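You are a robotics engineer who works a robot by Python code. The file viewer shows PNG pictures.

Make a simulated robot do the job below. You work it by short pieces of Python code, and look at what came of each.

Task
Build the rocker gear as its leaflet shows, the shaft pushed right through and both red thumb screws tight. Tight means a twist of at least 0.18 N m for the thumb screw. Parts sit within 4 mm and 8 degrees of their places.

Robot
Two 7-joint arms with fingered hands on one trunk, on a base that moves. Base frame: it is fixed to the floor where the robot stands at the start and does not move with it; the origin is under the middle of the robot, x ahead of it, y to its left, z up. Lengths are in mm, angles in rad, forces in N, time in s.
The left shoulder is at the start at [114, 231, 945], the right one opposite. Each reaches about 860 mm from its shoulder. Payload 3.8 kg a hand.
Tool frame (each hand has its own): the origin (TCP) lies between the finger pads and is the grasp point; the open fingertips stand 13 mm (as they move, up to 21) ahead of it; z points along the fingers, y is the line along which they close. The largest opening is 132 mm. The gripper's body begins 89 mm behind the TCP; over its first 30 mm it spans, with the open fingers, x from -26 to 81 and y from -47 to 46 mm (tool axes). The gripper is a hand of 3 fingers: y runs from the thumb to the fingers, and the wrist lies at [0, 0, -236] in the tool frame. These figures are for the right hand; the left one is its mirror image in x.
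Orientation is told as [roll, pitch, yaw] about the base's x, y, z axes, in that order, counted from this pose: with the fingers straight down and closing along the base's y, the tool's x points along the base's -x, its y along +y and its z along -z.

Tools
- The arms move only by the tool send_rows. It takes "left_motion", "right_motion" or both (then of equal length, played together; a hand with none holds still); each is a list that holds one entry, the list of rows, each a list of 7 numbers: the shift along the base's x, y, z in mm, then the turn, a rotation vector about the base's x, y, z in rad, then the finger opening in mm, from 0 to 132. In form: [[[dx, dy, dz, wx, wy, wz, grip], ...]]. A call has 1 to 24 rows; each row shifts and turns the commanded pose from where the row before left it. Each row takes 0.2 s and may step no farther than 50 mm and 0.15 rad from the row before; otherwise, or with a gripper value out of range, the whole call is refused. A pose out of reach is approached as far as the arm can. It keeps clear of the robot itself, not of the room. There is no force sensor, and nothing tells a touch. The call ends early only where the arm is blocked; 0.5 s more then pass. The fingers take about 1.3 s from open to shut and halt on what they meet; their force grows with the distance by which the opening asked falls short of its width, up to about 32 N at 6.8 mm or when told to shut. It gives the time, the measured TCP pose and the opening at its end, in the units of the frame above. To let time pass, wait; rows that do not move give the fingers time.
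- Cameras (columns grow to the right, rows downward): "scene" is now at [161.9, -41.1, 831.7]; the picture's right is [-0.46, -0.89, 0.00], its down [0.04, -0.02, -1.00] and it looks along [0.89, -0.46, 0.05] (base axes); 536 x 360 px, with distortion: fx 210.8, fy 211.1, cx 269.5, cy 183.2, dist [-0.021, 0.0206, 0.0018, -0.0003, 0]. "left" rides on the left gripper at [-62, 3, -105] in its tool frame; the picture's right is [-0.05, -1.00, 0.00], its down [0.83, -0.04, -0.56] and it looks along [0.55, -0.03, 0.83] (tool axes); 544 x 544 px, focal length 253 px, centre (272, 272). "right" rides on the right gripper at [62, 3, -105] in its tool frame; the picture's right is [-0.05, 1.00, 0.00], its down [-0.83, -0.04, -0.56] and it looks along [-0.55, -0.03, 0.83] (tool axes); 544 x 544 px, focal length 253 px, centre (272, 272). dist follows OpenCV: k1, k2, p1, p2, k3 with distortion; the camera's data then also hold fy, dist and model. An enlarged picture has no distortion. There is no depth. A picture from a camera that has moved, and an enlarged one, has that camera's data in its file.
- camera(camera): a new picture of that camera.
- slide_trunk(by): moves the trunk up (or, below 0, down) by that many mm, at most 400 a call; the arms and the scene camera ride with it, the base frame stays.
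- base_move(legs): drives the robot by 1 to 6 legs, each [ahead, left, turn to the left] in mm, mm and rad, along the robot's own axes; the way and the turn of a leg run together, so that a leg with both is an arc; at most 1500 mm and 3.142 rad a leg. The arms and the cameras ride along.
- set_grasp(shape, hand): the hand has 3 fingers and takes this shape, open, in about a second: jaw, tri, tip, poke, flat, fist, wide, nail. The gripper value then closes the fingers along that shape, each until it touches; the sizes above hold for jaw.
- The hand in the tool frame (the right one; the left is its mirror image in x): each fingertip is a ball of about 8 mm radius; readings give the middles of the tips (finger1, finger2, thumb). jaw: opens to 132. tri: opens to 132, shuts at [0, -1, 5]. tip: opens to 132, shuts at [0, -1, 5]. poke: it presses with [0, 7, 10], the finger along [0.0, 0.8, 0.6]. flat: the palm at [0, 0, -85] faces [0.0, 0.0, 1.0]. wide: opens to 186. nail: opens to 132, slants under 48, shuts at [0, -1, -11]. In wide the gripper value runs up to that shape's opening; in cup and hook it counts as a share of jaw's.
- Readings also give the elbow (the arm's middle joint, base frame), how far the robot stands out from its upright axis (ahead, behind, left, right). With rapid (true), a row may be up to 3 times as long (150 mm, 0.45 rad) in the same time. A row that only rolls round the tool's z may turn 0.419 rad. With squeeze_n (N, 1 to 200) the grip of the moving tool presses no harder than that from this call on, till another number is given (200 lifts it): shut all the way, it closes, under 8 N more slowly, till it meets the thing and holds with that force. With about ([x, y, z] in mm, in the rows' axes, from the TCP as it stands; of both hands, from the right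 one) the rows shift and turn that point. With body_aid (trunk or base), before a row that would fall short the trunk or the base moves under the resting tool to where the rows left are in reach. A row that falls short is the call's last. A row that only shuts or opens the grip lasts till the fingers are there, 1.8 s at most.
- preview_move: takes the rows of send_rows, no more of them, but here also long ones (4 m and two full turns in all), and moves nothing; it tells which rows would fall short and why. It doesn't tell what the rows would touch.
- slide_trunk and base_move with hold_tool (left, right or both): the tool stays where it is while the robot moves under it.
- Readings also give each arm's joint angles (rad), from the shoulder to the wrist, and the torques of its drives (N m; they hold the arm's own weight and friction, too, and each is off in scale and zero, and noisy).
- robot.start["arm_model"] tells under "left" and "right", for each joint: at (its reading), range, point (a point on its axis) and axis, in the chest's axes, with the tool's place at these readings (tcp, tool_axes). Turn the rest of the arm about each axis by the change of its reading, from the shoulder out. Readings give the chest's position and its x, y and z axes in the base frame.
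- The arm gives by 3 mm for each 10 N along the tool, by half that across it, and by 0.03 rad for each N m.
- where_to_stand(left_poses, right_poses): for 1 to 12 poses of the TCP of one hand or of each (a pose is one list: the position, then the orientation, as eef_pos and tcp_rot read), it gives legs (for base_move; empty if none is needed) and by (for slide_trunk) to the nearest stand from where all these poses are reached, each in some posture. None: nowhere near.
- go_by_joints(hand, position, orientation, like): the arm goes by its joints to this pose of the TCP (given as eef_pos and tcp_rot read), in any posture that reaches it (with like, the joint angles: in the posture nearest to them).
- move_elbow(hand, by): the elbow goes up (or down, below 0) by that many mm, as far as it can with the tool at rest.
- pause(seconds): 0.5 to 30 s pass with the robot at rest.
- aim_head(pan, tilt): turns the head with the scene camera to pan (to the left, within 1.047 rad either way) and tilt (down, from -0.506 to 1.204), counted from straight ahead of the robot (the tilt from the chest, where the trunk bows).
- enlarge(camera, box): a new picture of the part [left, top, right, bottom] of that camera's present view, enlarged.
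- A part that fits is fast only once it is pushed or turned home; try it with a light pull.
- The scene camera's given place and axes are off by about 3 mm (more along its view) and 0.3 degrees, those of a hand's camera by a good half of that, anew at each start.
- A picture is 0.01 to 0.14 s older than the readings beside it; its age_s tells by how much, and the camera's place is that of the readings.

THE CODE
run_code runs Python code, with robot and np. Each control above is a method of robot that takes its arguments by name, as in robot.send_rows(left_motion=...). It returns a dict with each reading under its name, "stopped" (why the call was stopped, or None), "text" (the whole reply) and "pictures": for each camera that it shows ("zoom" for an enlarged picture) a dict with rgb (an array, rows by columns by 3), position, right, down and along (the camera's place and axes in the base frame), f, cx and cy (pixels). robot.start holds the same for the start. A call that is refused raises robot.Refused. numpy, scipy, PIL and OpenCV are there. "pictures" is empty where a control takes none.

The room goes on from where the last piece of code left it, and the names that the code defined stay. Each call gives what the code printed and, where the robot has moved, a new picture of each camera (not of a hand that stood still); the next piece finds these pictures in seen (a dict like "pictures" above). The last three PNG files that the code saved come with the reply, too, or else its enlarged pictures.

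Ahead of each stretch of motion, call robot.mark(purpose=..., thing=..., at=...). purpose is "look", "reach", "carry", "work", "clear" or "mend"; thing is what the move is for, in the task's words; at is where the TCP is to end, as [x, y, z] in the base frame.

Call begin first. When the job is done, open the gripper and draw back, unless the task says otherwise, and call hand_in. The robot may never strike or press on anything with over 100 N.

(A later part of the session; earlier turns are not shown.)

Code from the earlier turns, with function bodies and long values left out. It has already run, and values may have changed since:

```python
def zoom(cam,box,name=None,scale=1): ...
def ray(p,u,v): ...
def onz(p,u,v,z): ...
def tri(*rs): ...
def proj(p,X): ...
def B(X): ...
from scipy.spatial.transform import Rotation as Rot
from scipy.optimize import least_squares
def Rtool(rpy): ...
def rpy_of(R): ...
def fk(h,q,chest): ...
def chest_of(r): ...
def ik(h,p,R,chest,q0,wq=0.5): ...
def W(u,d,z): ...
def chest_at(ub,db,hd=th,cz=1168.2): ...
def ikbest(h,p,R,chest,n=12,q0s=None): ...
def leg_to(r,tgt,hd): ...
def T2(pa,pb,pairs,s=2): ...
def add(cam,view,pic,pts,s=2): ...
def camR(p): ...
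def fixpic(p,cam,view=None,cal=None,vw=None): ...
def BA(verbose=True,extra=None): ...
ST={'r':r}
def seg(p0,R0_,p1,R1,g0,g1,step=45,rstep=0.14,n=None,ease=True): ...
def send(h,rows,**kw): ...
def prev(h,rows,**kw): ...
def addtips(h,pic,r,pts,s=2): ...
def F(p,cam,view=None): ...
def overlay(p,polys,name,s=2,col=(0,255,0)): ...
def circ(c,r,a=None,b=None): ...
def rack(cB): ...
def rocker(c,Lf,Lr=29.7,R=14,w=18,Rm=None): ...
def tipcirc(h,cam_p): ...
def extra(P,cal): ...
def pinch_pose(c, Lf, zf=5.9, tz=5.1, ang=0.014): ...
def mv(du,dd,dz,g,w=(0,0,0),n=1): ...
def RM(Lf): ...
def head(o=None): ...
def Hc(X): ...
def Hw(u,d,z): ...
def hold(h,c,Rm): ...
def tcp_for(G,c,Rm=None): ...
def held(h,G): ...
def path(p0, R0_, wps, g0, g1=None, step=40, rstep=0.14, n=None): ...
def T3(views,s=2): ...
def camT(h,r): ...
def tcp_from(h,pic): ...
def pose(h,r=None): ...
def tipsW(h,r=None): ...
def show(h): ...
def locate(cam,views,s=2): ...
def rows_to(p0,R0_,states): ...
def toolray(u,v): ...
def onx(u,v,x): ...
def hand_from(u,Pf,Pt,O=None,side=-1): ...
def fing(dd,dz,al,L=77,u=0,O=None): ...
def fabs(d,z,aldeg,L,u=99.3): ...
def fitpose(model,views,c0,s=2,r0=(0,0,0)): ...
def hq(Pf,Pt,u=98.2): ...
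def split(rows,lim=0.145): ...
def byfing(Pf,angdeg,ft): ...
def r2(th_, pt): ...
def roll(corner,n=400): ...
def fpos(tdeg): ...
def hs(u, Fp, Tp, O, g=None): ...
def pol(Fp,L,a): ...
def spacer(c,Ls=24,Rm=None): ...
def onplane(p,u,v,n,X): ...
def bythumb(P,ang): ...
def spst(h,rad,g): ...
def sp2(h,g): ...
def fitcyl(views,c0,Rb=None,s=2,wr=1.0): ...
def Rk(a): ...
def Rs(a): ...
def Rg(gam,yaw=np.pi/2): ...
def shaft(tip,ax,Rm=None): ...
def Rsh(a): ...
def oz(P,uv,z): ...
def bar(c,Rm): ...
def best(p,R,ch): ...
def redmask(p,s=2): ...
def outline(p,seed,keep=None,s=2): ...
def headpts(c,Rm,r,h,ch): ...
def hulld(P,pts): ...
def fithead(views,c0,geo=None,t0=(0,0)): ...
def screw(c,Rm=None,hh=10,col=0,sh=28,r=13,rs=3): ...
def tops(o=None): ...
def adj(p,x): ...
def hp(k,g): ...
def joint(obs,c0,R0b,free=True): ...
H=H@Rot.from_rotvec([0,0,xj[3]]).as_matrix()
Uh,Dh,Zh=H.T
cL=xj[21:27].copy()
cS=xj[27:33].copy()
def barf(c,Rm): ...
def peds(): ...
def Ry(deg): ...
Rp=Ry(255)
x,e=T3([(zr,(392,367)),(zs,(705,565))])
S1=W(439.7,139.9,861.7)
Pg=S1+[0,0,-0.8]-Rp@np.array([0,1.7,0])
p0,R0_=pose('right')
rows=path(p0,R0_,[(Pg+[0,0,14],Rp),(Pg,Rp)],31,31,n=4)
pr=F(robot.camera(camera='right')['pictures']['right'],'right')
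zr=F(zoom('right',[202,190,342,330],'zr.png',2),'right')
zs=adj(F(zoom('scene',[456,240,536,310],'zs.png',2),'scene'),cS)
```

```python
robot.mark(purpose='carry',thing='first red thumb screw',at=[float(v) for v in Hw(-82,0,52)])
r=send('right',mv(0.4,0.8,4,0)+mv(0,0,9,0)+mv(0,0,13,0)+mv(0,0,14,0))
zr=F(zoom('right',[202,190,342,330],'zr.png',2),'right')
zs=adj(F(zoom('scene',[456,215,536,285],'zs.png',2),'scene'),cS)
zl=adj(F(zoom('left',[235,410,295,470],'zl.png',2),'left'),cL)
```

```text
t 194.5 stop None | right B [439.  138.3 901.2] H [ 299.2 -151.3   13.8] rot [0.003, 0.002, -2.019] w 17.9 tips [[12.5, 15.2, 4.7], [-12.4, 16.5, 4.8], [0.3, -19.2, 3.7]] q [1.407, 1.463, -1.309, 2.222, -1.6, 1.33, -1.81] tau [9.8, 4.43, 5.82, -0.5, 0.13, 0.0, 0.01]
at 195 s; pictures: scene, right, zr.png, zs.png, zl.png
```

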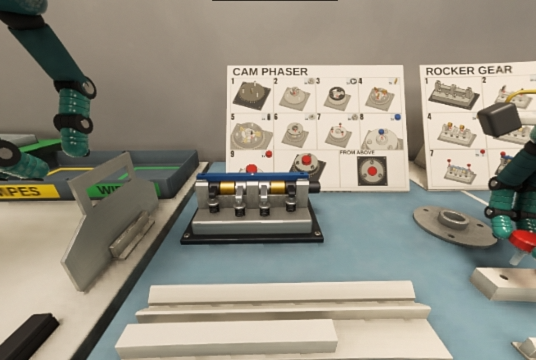

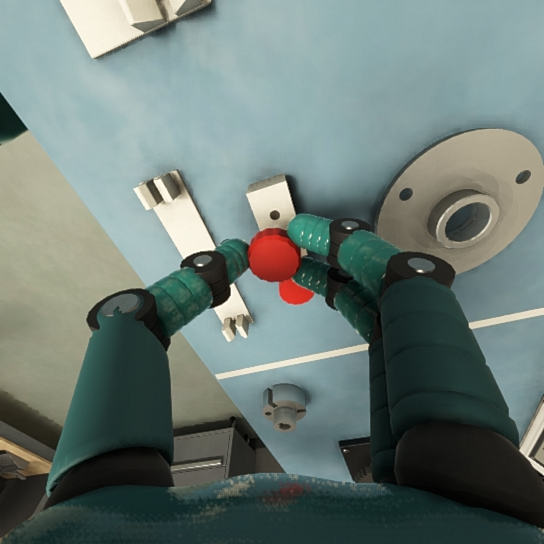

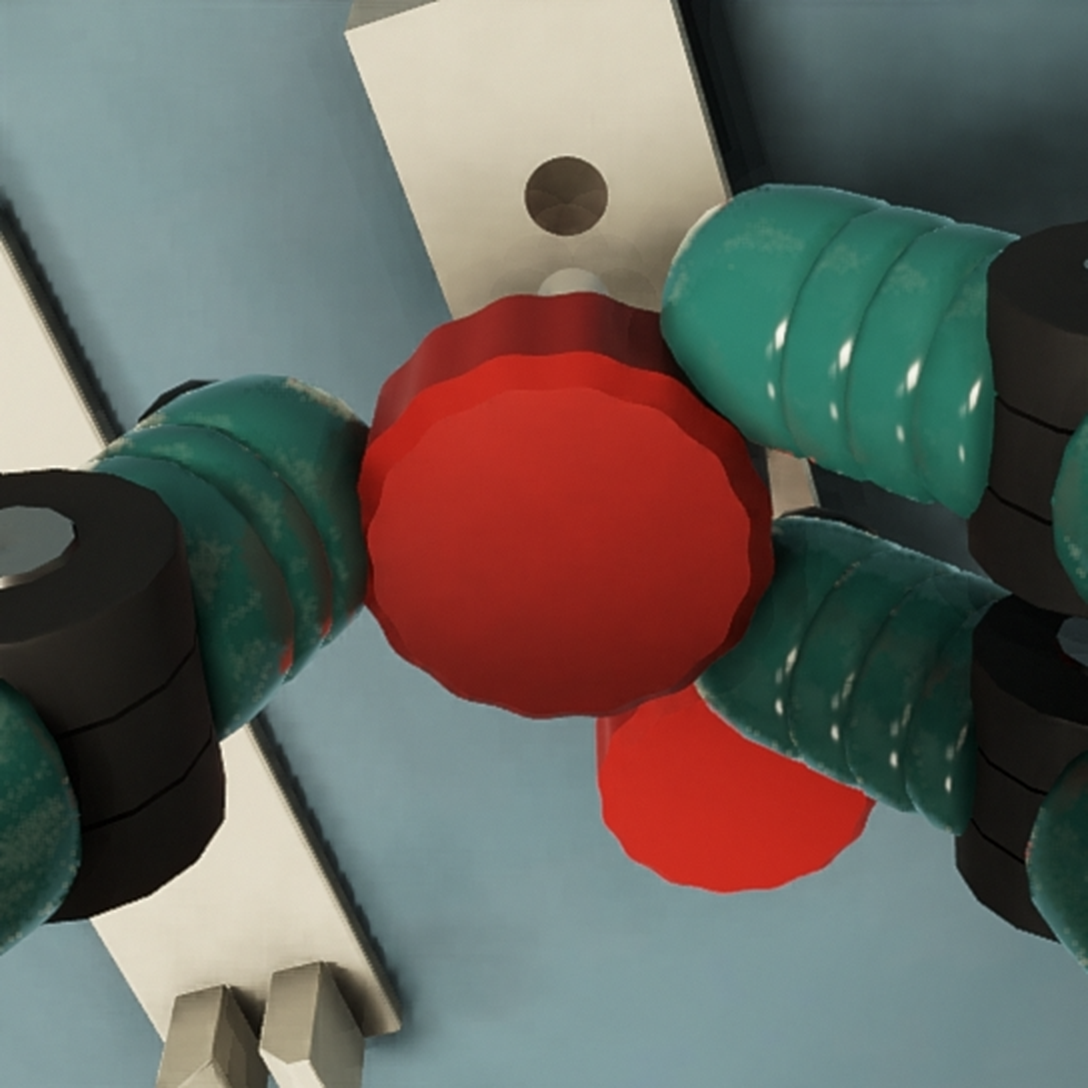

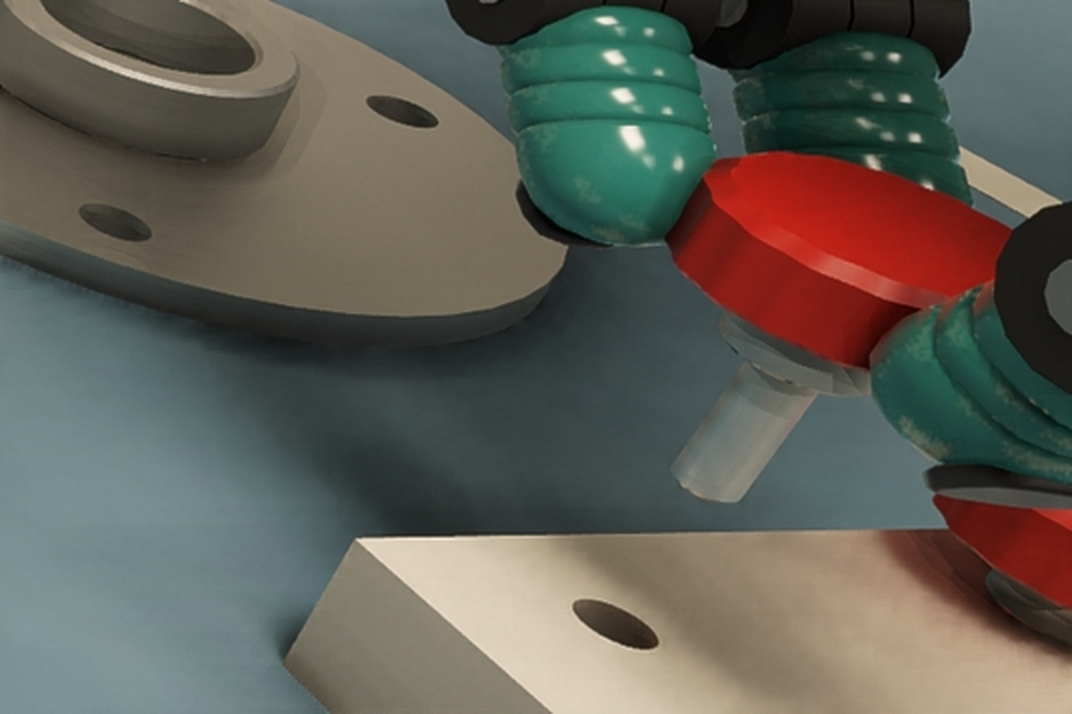

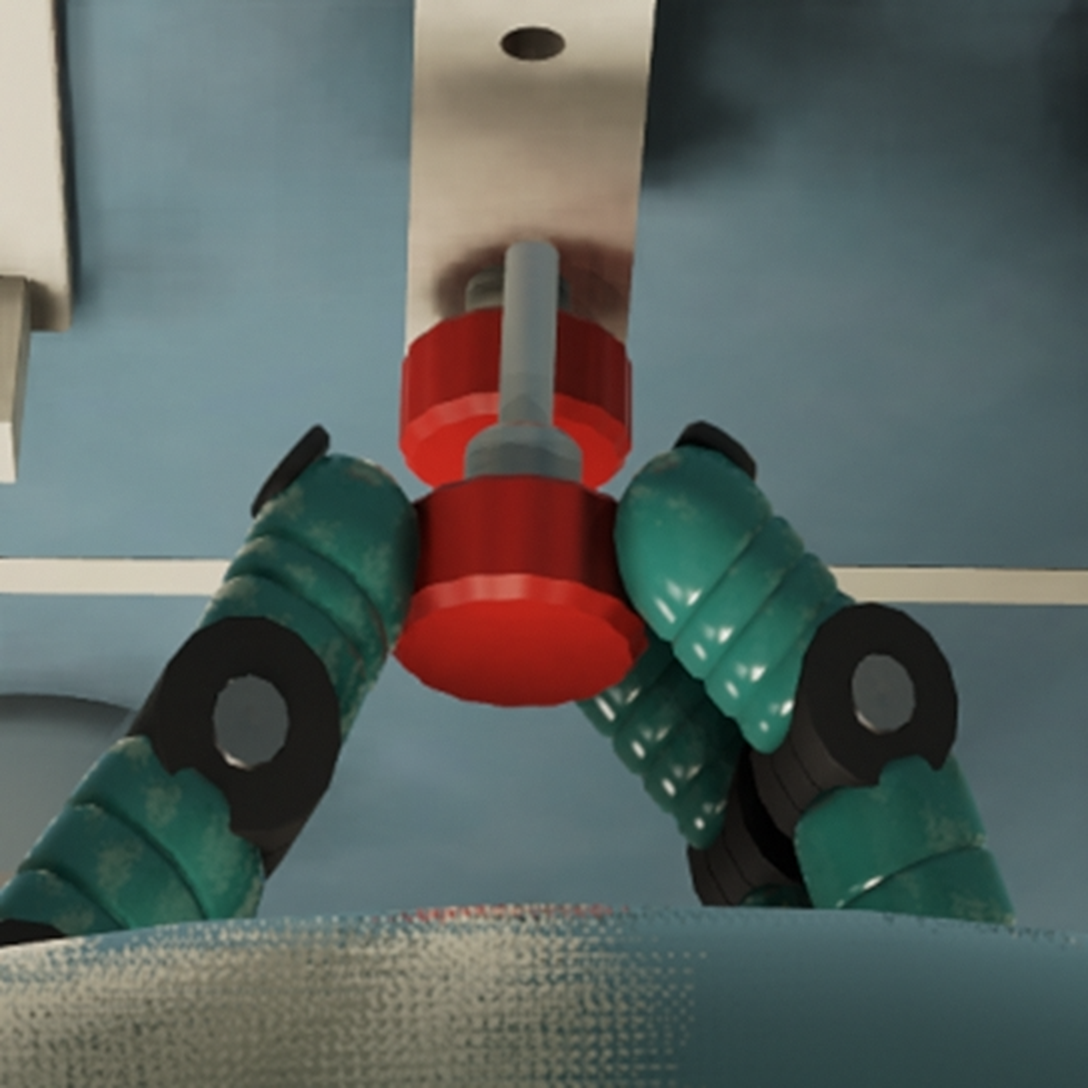

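```python
top,e=T3([(zr,(560,552)),(zl,(520,648))]);print('top',B(top).round(2),e)
tip,e=T3([(zr,(574,301)),(zl,(532,254)),(zs,(706,483))]);print('tip',B(tip).round(2),e)
x,e=T3([(zr,(566,196)),(zl,(533,43)),(zs,(616,624))]);print('hole',B(x).round(2),e)
ax=(top-tip);L_=np.linalg.norm(ax);ax/=L_;print(L_,H.T@ax)
p,R=pose('right');print('tool',(R.T@(top-p)).round(2),(R.T@(tip-p)).round(2))
def Rax(ax):
    v=np.cross(Zh,ax);return Rot.from_rotvec(v).as_matrix()@H
def screw(c,Rm=None):
    Rm=H if Rm is None else Rm;a,b,z=Rm.T
    return [circ(c,11.6,a,b),circ(c-z*1.4,13,a,b),circ(c-z*10.5,13,a,b),circ(c-z*18,6,a,b),circ(c-z*18,2.7,a,b),circ(c-z*38,2.7,a,b)]
for n,Z in(('zr',zr),('zs',zs),('zl',zl)): overlay(Z,screw(top,Rax(ax)),n+'.png')
```

```text
top [439.67 138.68 902.66] [0.01, 0.01]
tip [440.01 139.6  865.67] [0.28, 0.46, 0.25]
hole [439.9  139.24 843.74] [0.2, 0.41, 0.24]
37.00906354773555 [-0.01 -0.02  1.  ]
tool [-0.59  0.56 -1.43] [-0.78  1.44 35.57]
at 195 s; pictures: zr.png, zs.png, zl.png
```

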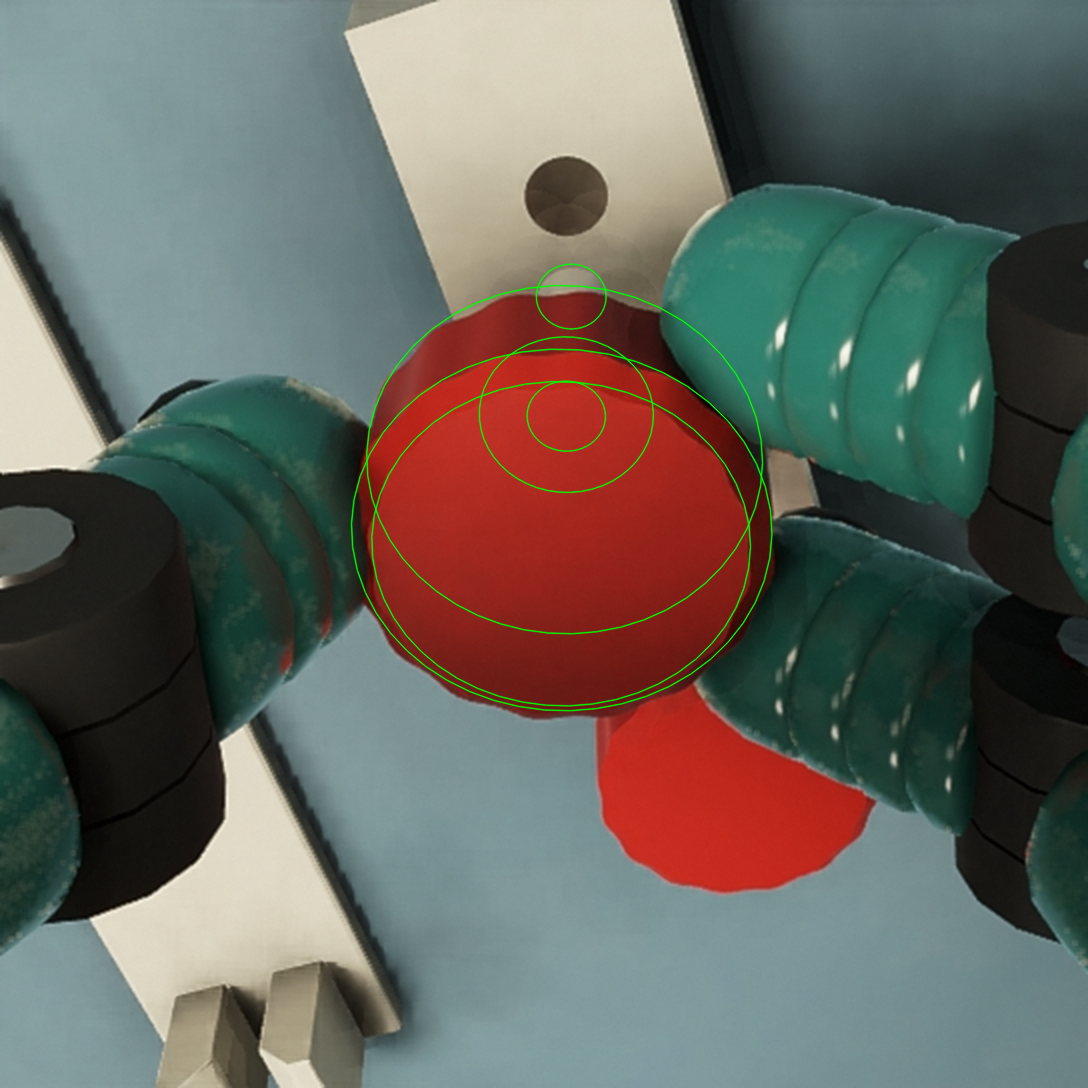

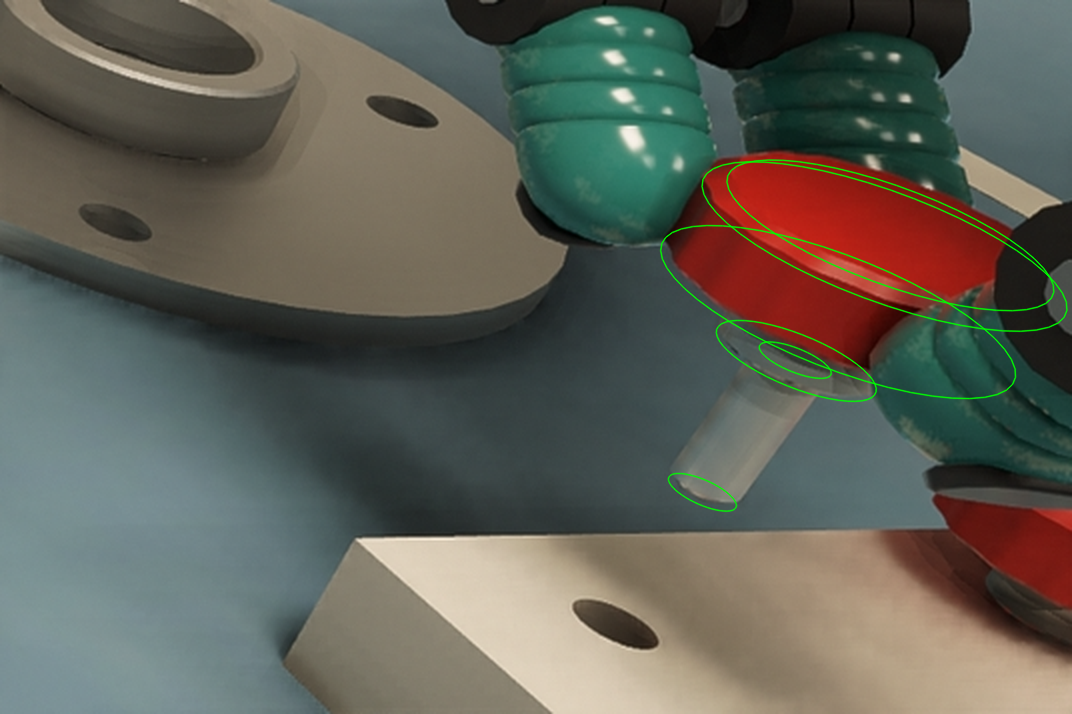

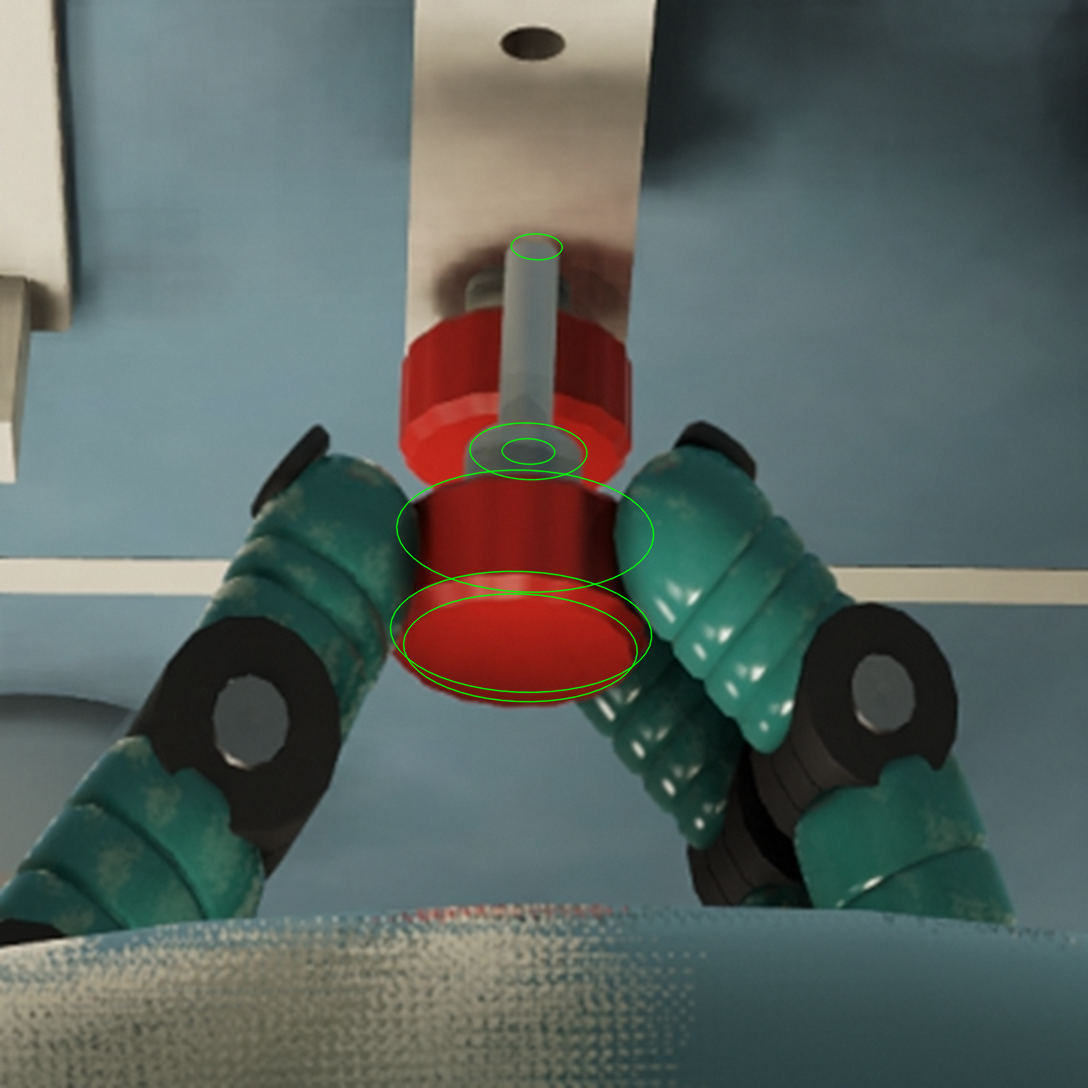

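```python
TIP=np.array([-0.7,1.3,35.8])
Ri=Ry(298);Phov=Hw(-82,0,32)-Ri@TIP
p0,R0_=pose('right')
rows=path(p0,R0_,[(W(425,146,930),Ry(258)),(W(330,185,965),Ry(270)),(Hw(-65,-8,88),Ry(295)),(Phov,Ri)],0,0,step=40)
print(len(rows));prev('right',rows)
tot=np.sum(np.array(rows)[:,:6],0)
prev('right',[[*map(float,tot),0],[0,0,-17,0,0,0,0]]+[[0,0,0,0,0,-0.4,0]]*14)
```

```text
13
every row is in reach
right fingertips at the last pose, as now bent (base frame): [[1220.0, -404.0, 948.0], [1228.0, -427.0, 948.0], [1191.0, -426.0, 949.0]]
every row is in reach
right fingertips at the last pose, as now bent (base frame): [[1207.0, -401.0, 931.0], [1228.0, -414.0, 931.0], [1199.0, -436.0, 932.0]]
at 195 s; pictures: scene
```

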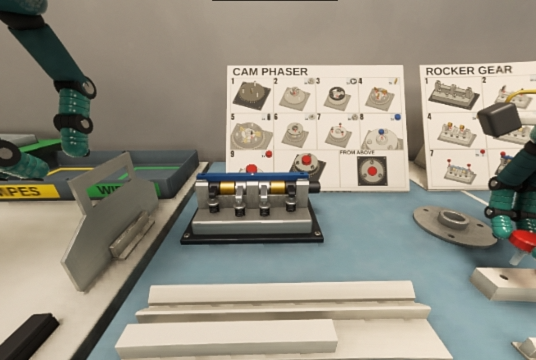

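```python
r=send('right',rows)
p,R=pose('right');top_=p+R@np.array([-0.6,0.7,-1.5]);tip_=p+R@TIP;print(Hc(tip_))
def screw(c,Rm=None):
    Rm=H if Rm is None else Rm;a,b,z=Rm.T
    return [circ(c,11.6,a,b),circ(c-z*1.4,13,a,b),circ(c-z*10,13,a,b),circ(c-z*18,6,a,b),circ(c-z*37.3,2.7,a,b)]
Rs_=Rax((top_-tip_)/37.3)
zr=F(zoom('right',[202,170,342,310]),'right')
zs=adj(F(zoom('scene',[170,130,260,200]),'scene'),cS)
zl=adj(F(zoom('left',[405,245,505,345]),'left'),cL)
for n,Z in(('zr',zr),('zs',zs),('zl',zl)): overlay(Z,screw(top_,Rs_)+bar(Hw(0,0,21.3),H),n+'.png')
```

```text
t 197.5 stop None | right B [ 53.2 283.  954.8] H [-84.4  -1.1  67.4] rot [-0.005, -0.005, -1.263] w 17.8 tips [[12.5, 15.2, 4.7], [-12.4, 15.6, 5.9], [-0.1, -18.0, 4.5]] q [1.85, 0.161, -1.309, 0.885, -1.527, 1.564, -2.553] tau [17.6, 5.05, 5.18, -0.08, 0.05, -0.07, 0.08]
[-84.17   0.33  31.59]
at 197 s; pictures: scene, right, zr.png, zs.png, zl.png
```

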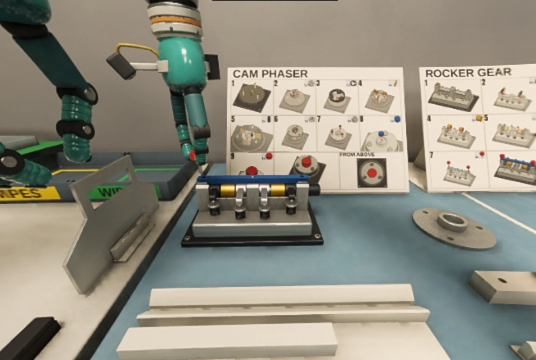

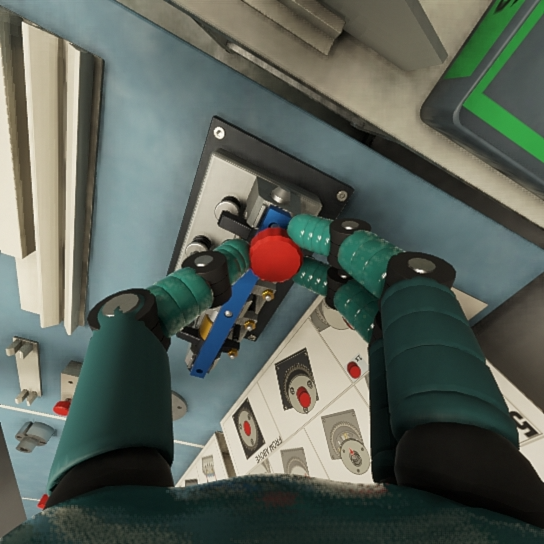

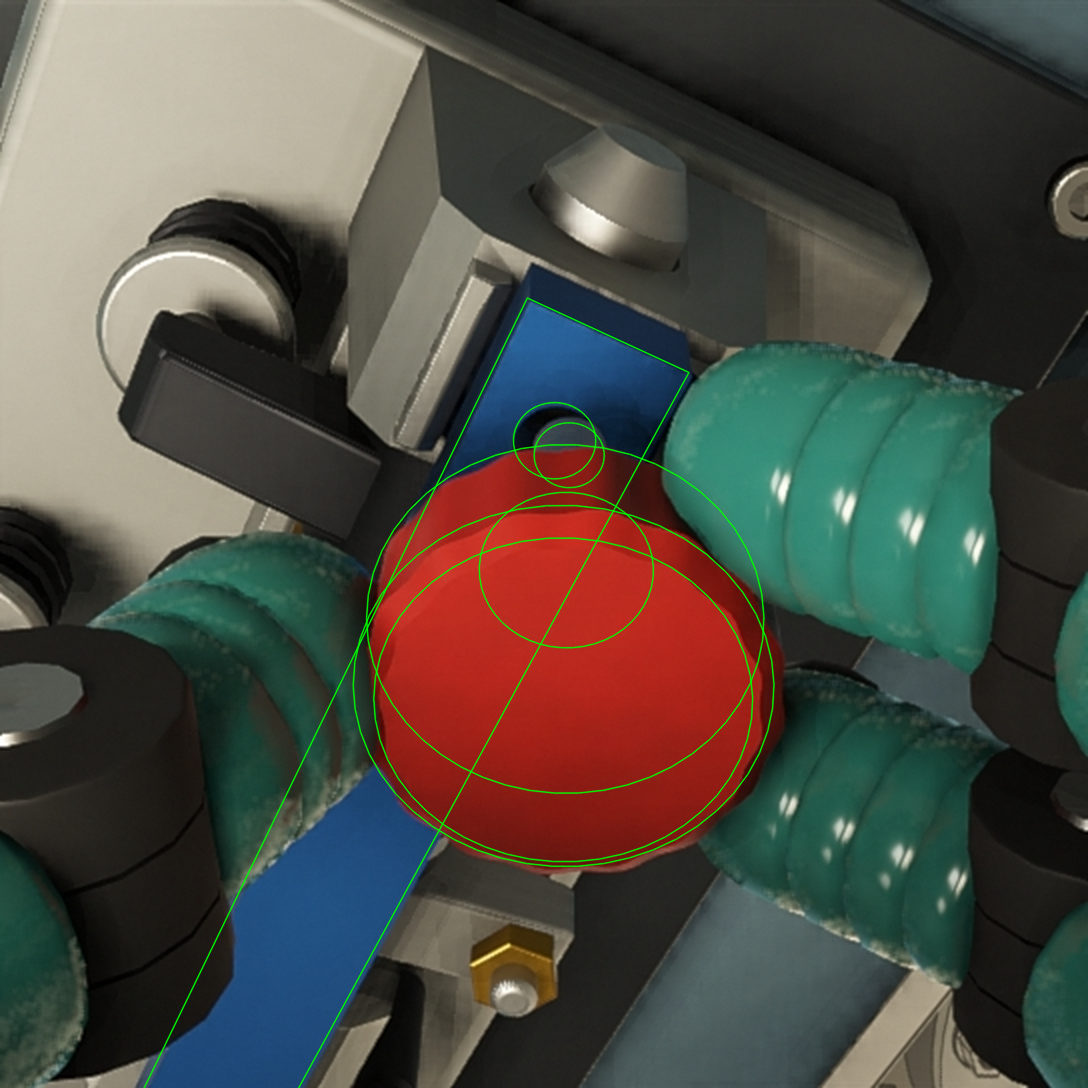

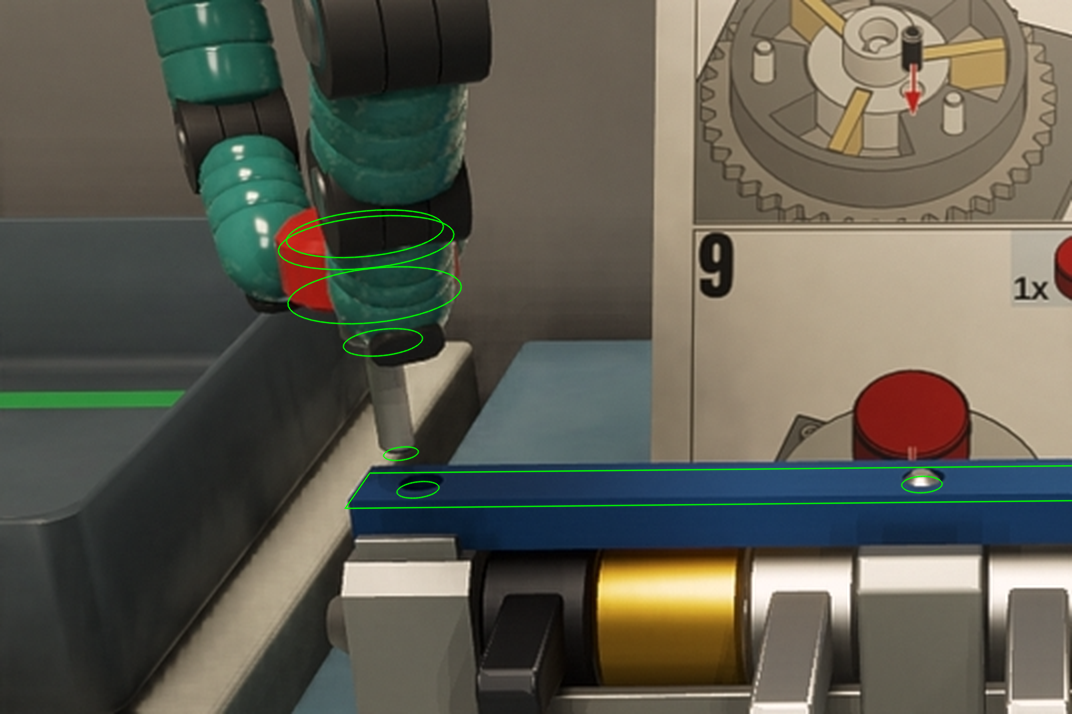

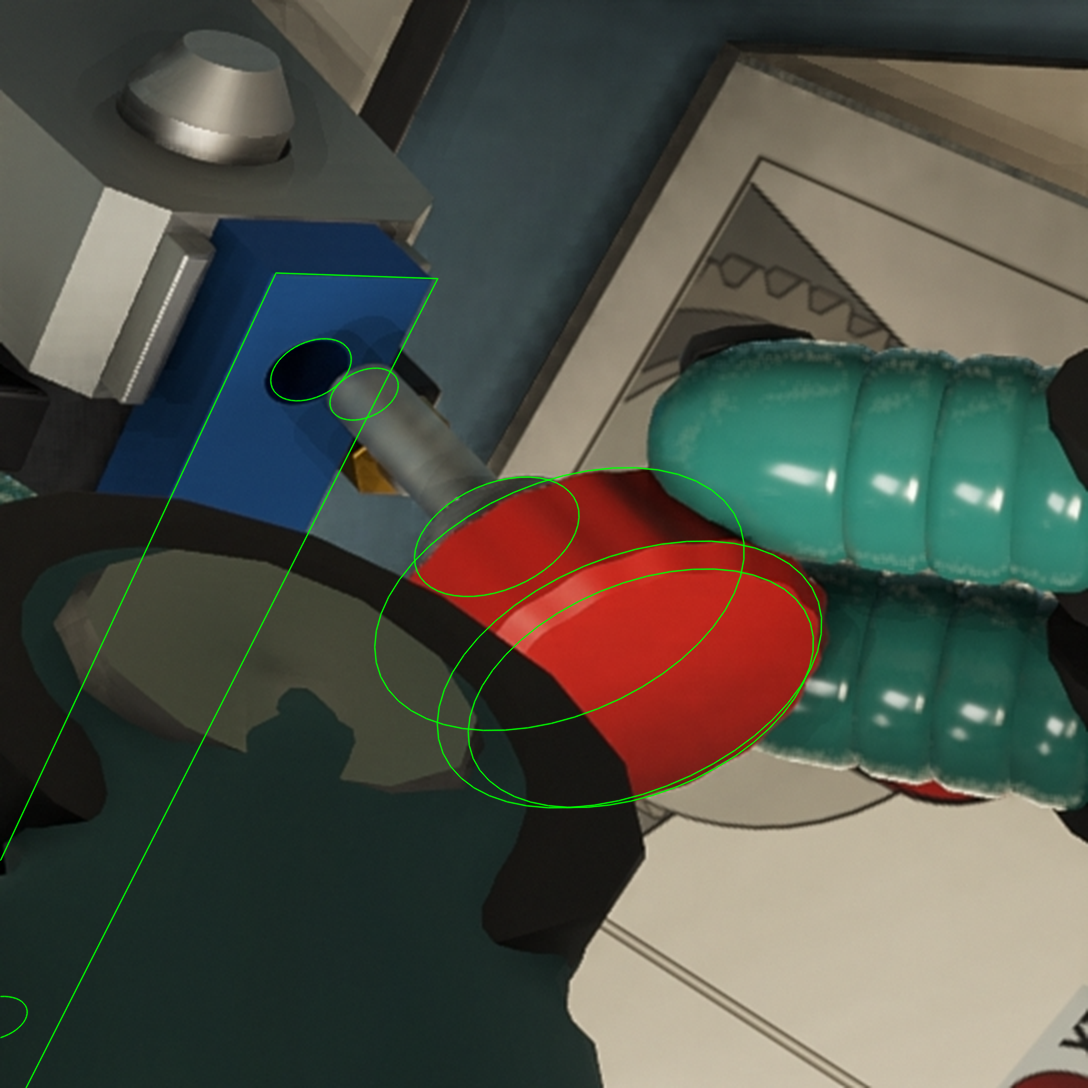

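```python
def rel(X0,views):
    # views: (pic, pixel of reference, pixel of the point); offset of the point from the reference, in head axes
    def f(x):
        res=[]
        for p,a,b in views:
            dd=(proj(p,X0+H@x)[0]-proj(p,X0)[0])*2-(np.array(b)-np.array(a))
            res.append(dd/2/p['f']*((X0-p['position'])@p['along']))
        return np.concatenate(res)
    s_=least_squares(f,np.zeros(3));print('rel',s_.x.round(2),'res',s_.fun.round(2));return s_.x
dlt=rel(Hw(-82,0,25.3),[(zr,(555,440),(570,451)),(zs,(420,484),(397,450)),(zl,(307,373),(364,394))])
```

```text
rel [-2.58  0.16  6.42] res [ 0.07 -0.26  0.3  -0.38 -0.19 -0.15]
at 197 s; pictures: none, as the robot has not moved
```

```python
r=send('right',mv(2.7,-0.2,-4.2,0))
zr=F(zoom('right',[242,195,312,265],'zr.png',2),'right')
zs=adj(F(zoom('scene',[170,140,260,200],'zs.png',2),'scene'),cS)
zl=adj(F(zoom('left',[405,245,505,345],'zl.png',2),'left'),cL)
```

```text
t 198.1 stop None | right B [ 58.8 285.8 951.5] H [-78.8   1.7  64. ] rot [-0.002, -0.006, -1.264] w 17.8 tips [[12.5, 15.2, 4.7], [-12.4, 15.6, 5.9], [-0.1, -18.0, 4.5]] q [1.84, 0.173, -1.312, 0.906, -1.532, 1.555, -2.546] tau [18.14, 4.87, 5.35, -0.7, 0.21, 0.03, 0.05]
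at 198 s; pictures: scene, right, zr.png, zs.png, zl.png
```

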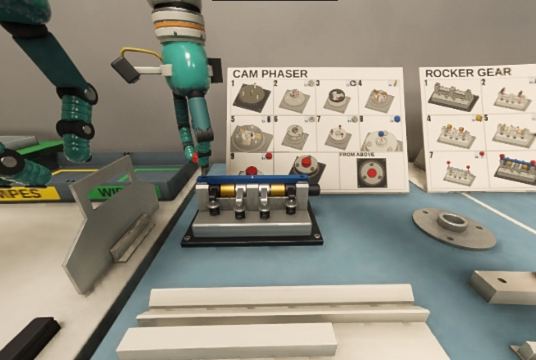

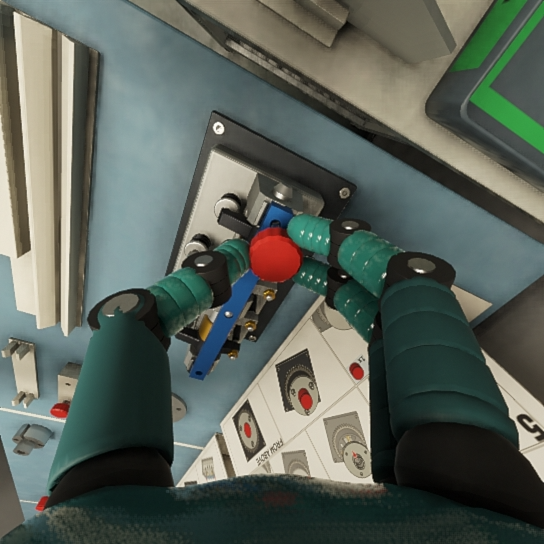

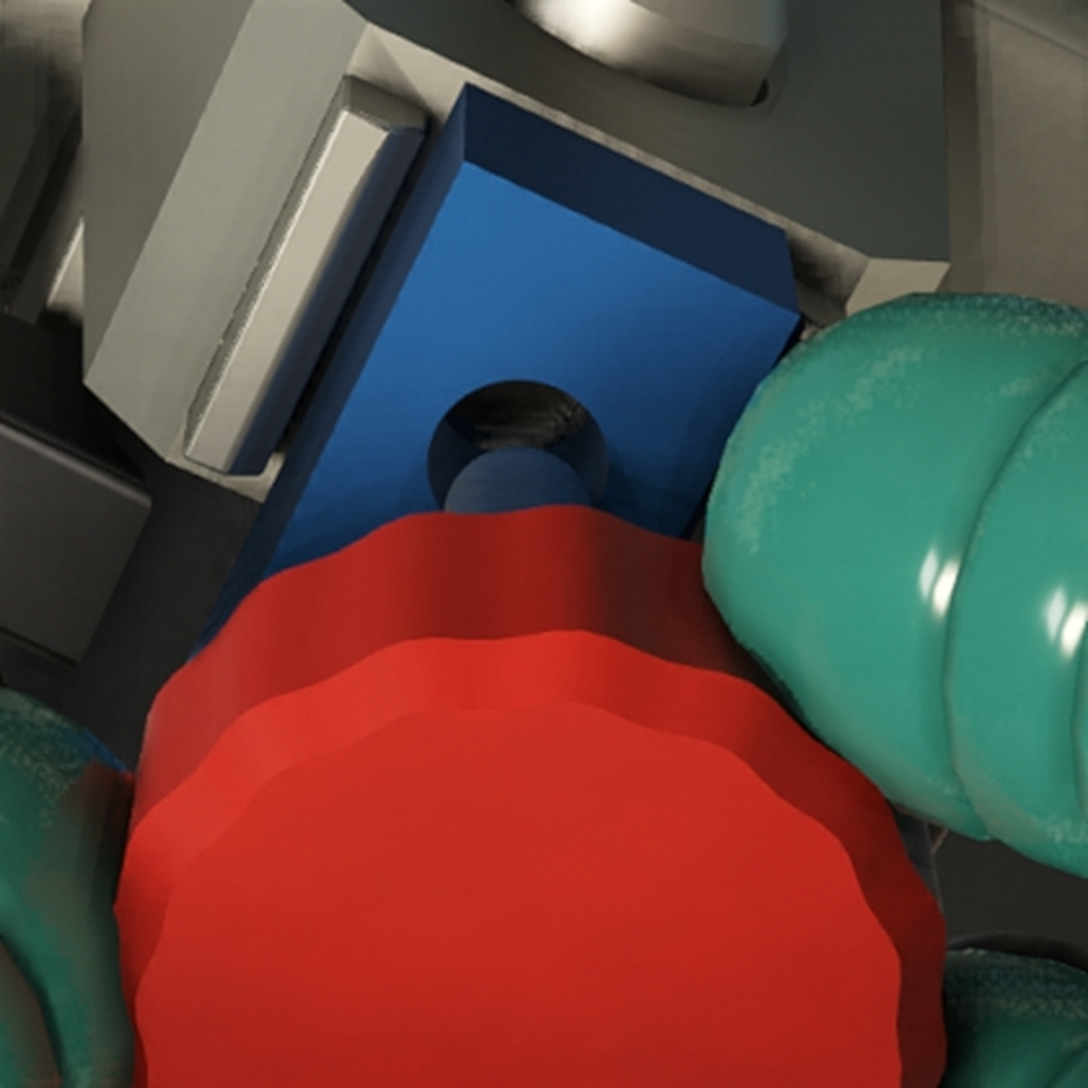

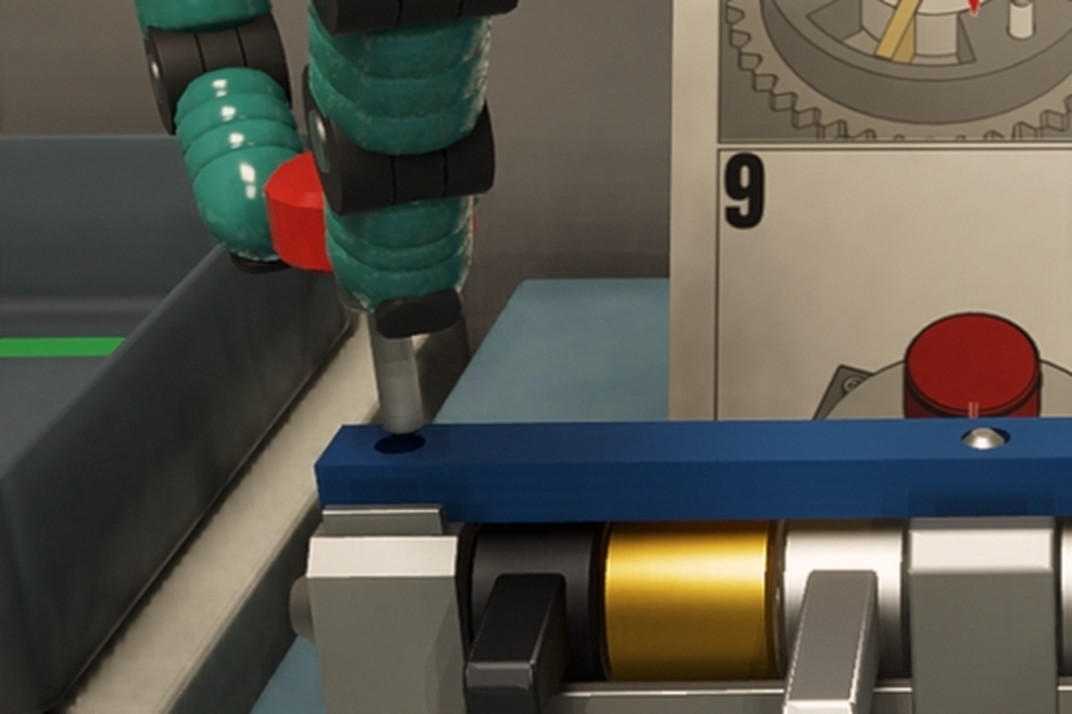

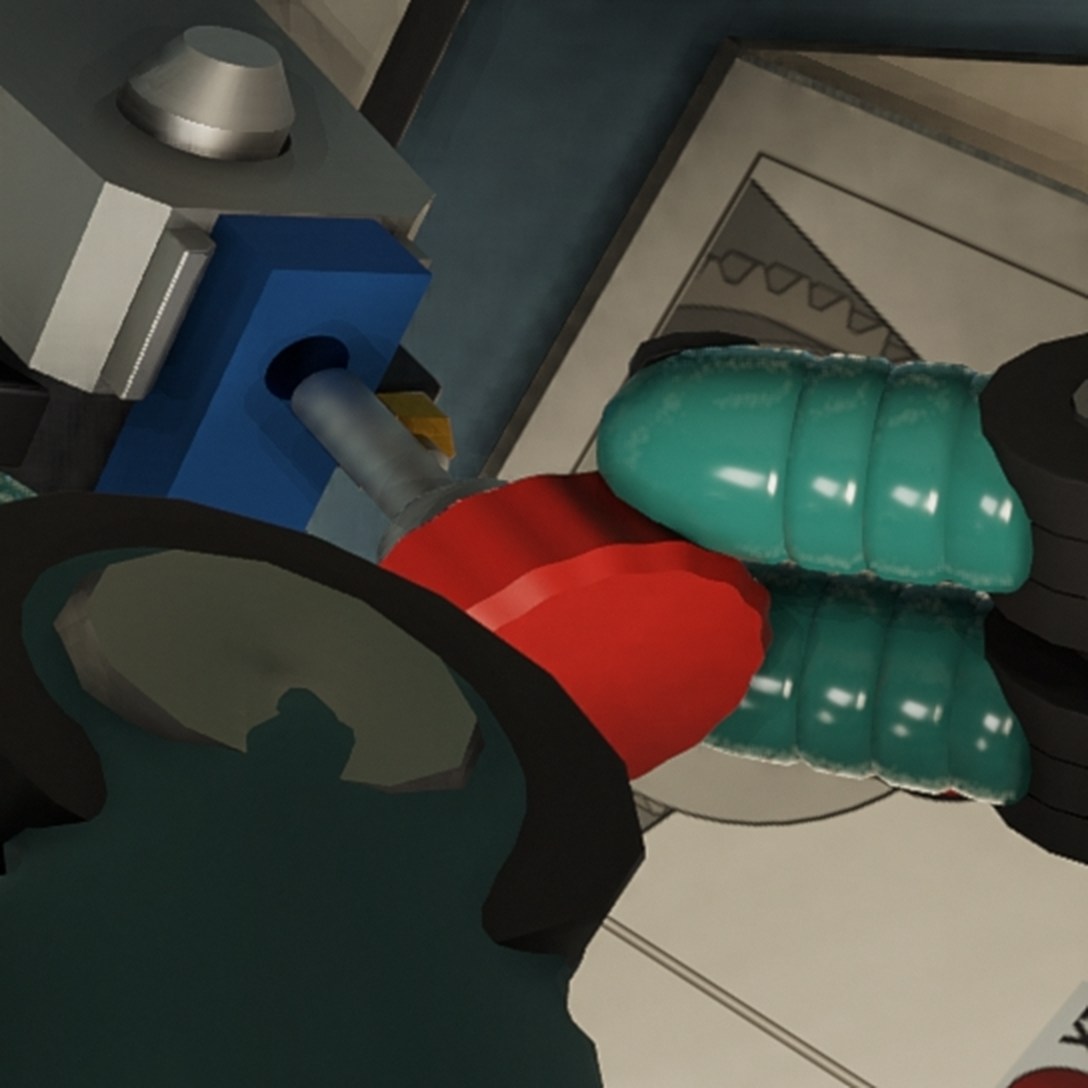

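```python
dlt=rel(Hw(-82,0,25.3),[(zr,(518,462),(519,513)),(zs,(399,443),(403,425)),(zl,(307,368),(326,394))])
```

```text
rel [0.82 0.49 2.62] res [ 0.05 -0.01  0.03 -0.08 -0.08 -0.04]
at 198 s; pictures: none, as the robot has not moved
```

```python
r=send('right',mv(-0.8,-0.5,-1.5,0)+mv(0,0,-3.5,0)+mv(0,0,-4.5,0)+mv(0,0,-3.3,0))
zr=F(zoom('right',[202,170,342,310],'zr.png',2),'right')
zs=adj(F(zoom('scene',[170,140,260,200],'zs.png',2),'scene'),cS)
zl=adj(F(zoom('left',[405,245,505,345],'zl.png',2),'left'),cL)
```

```text
t 199.1 stop None | right B [ 55.8 282.1 938.4] H [-81.9  -1.9  51. ] rot [-0.001, -0.005, -1.263] w 17.8 tips [[12.5, 15.2, 4.7], [-12.4, 15.6, 5.9], [-0.1, -18.0, 4.5]] q [1.822, 0.168, -1.325, 0.915, -1.543, 1.536, -2.536] tau [17.36, 4.6, 5.17, 0.03, 0.24, 0.04, 0.12]
at 199 s; pictures: scene, right, zr.png, zs.png, zl.png
```

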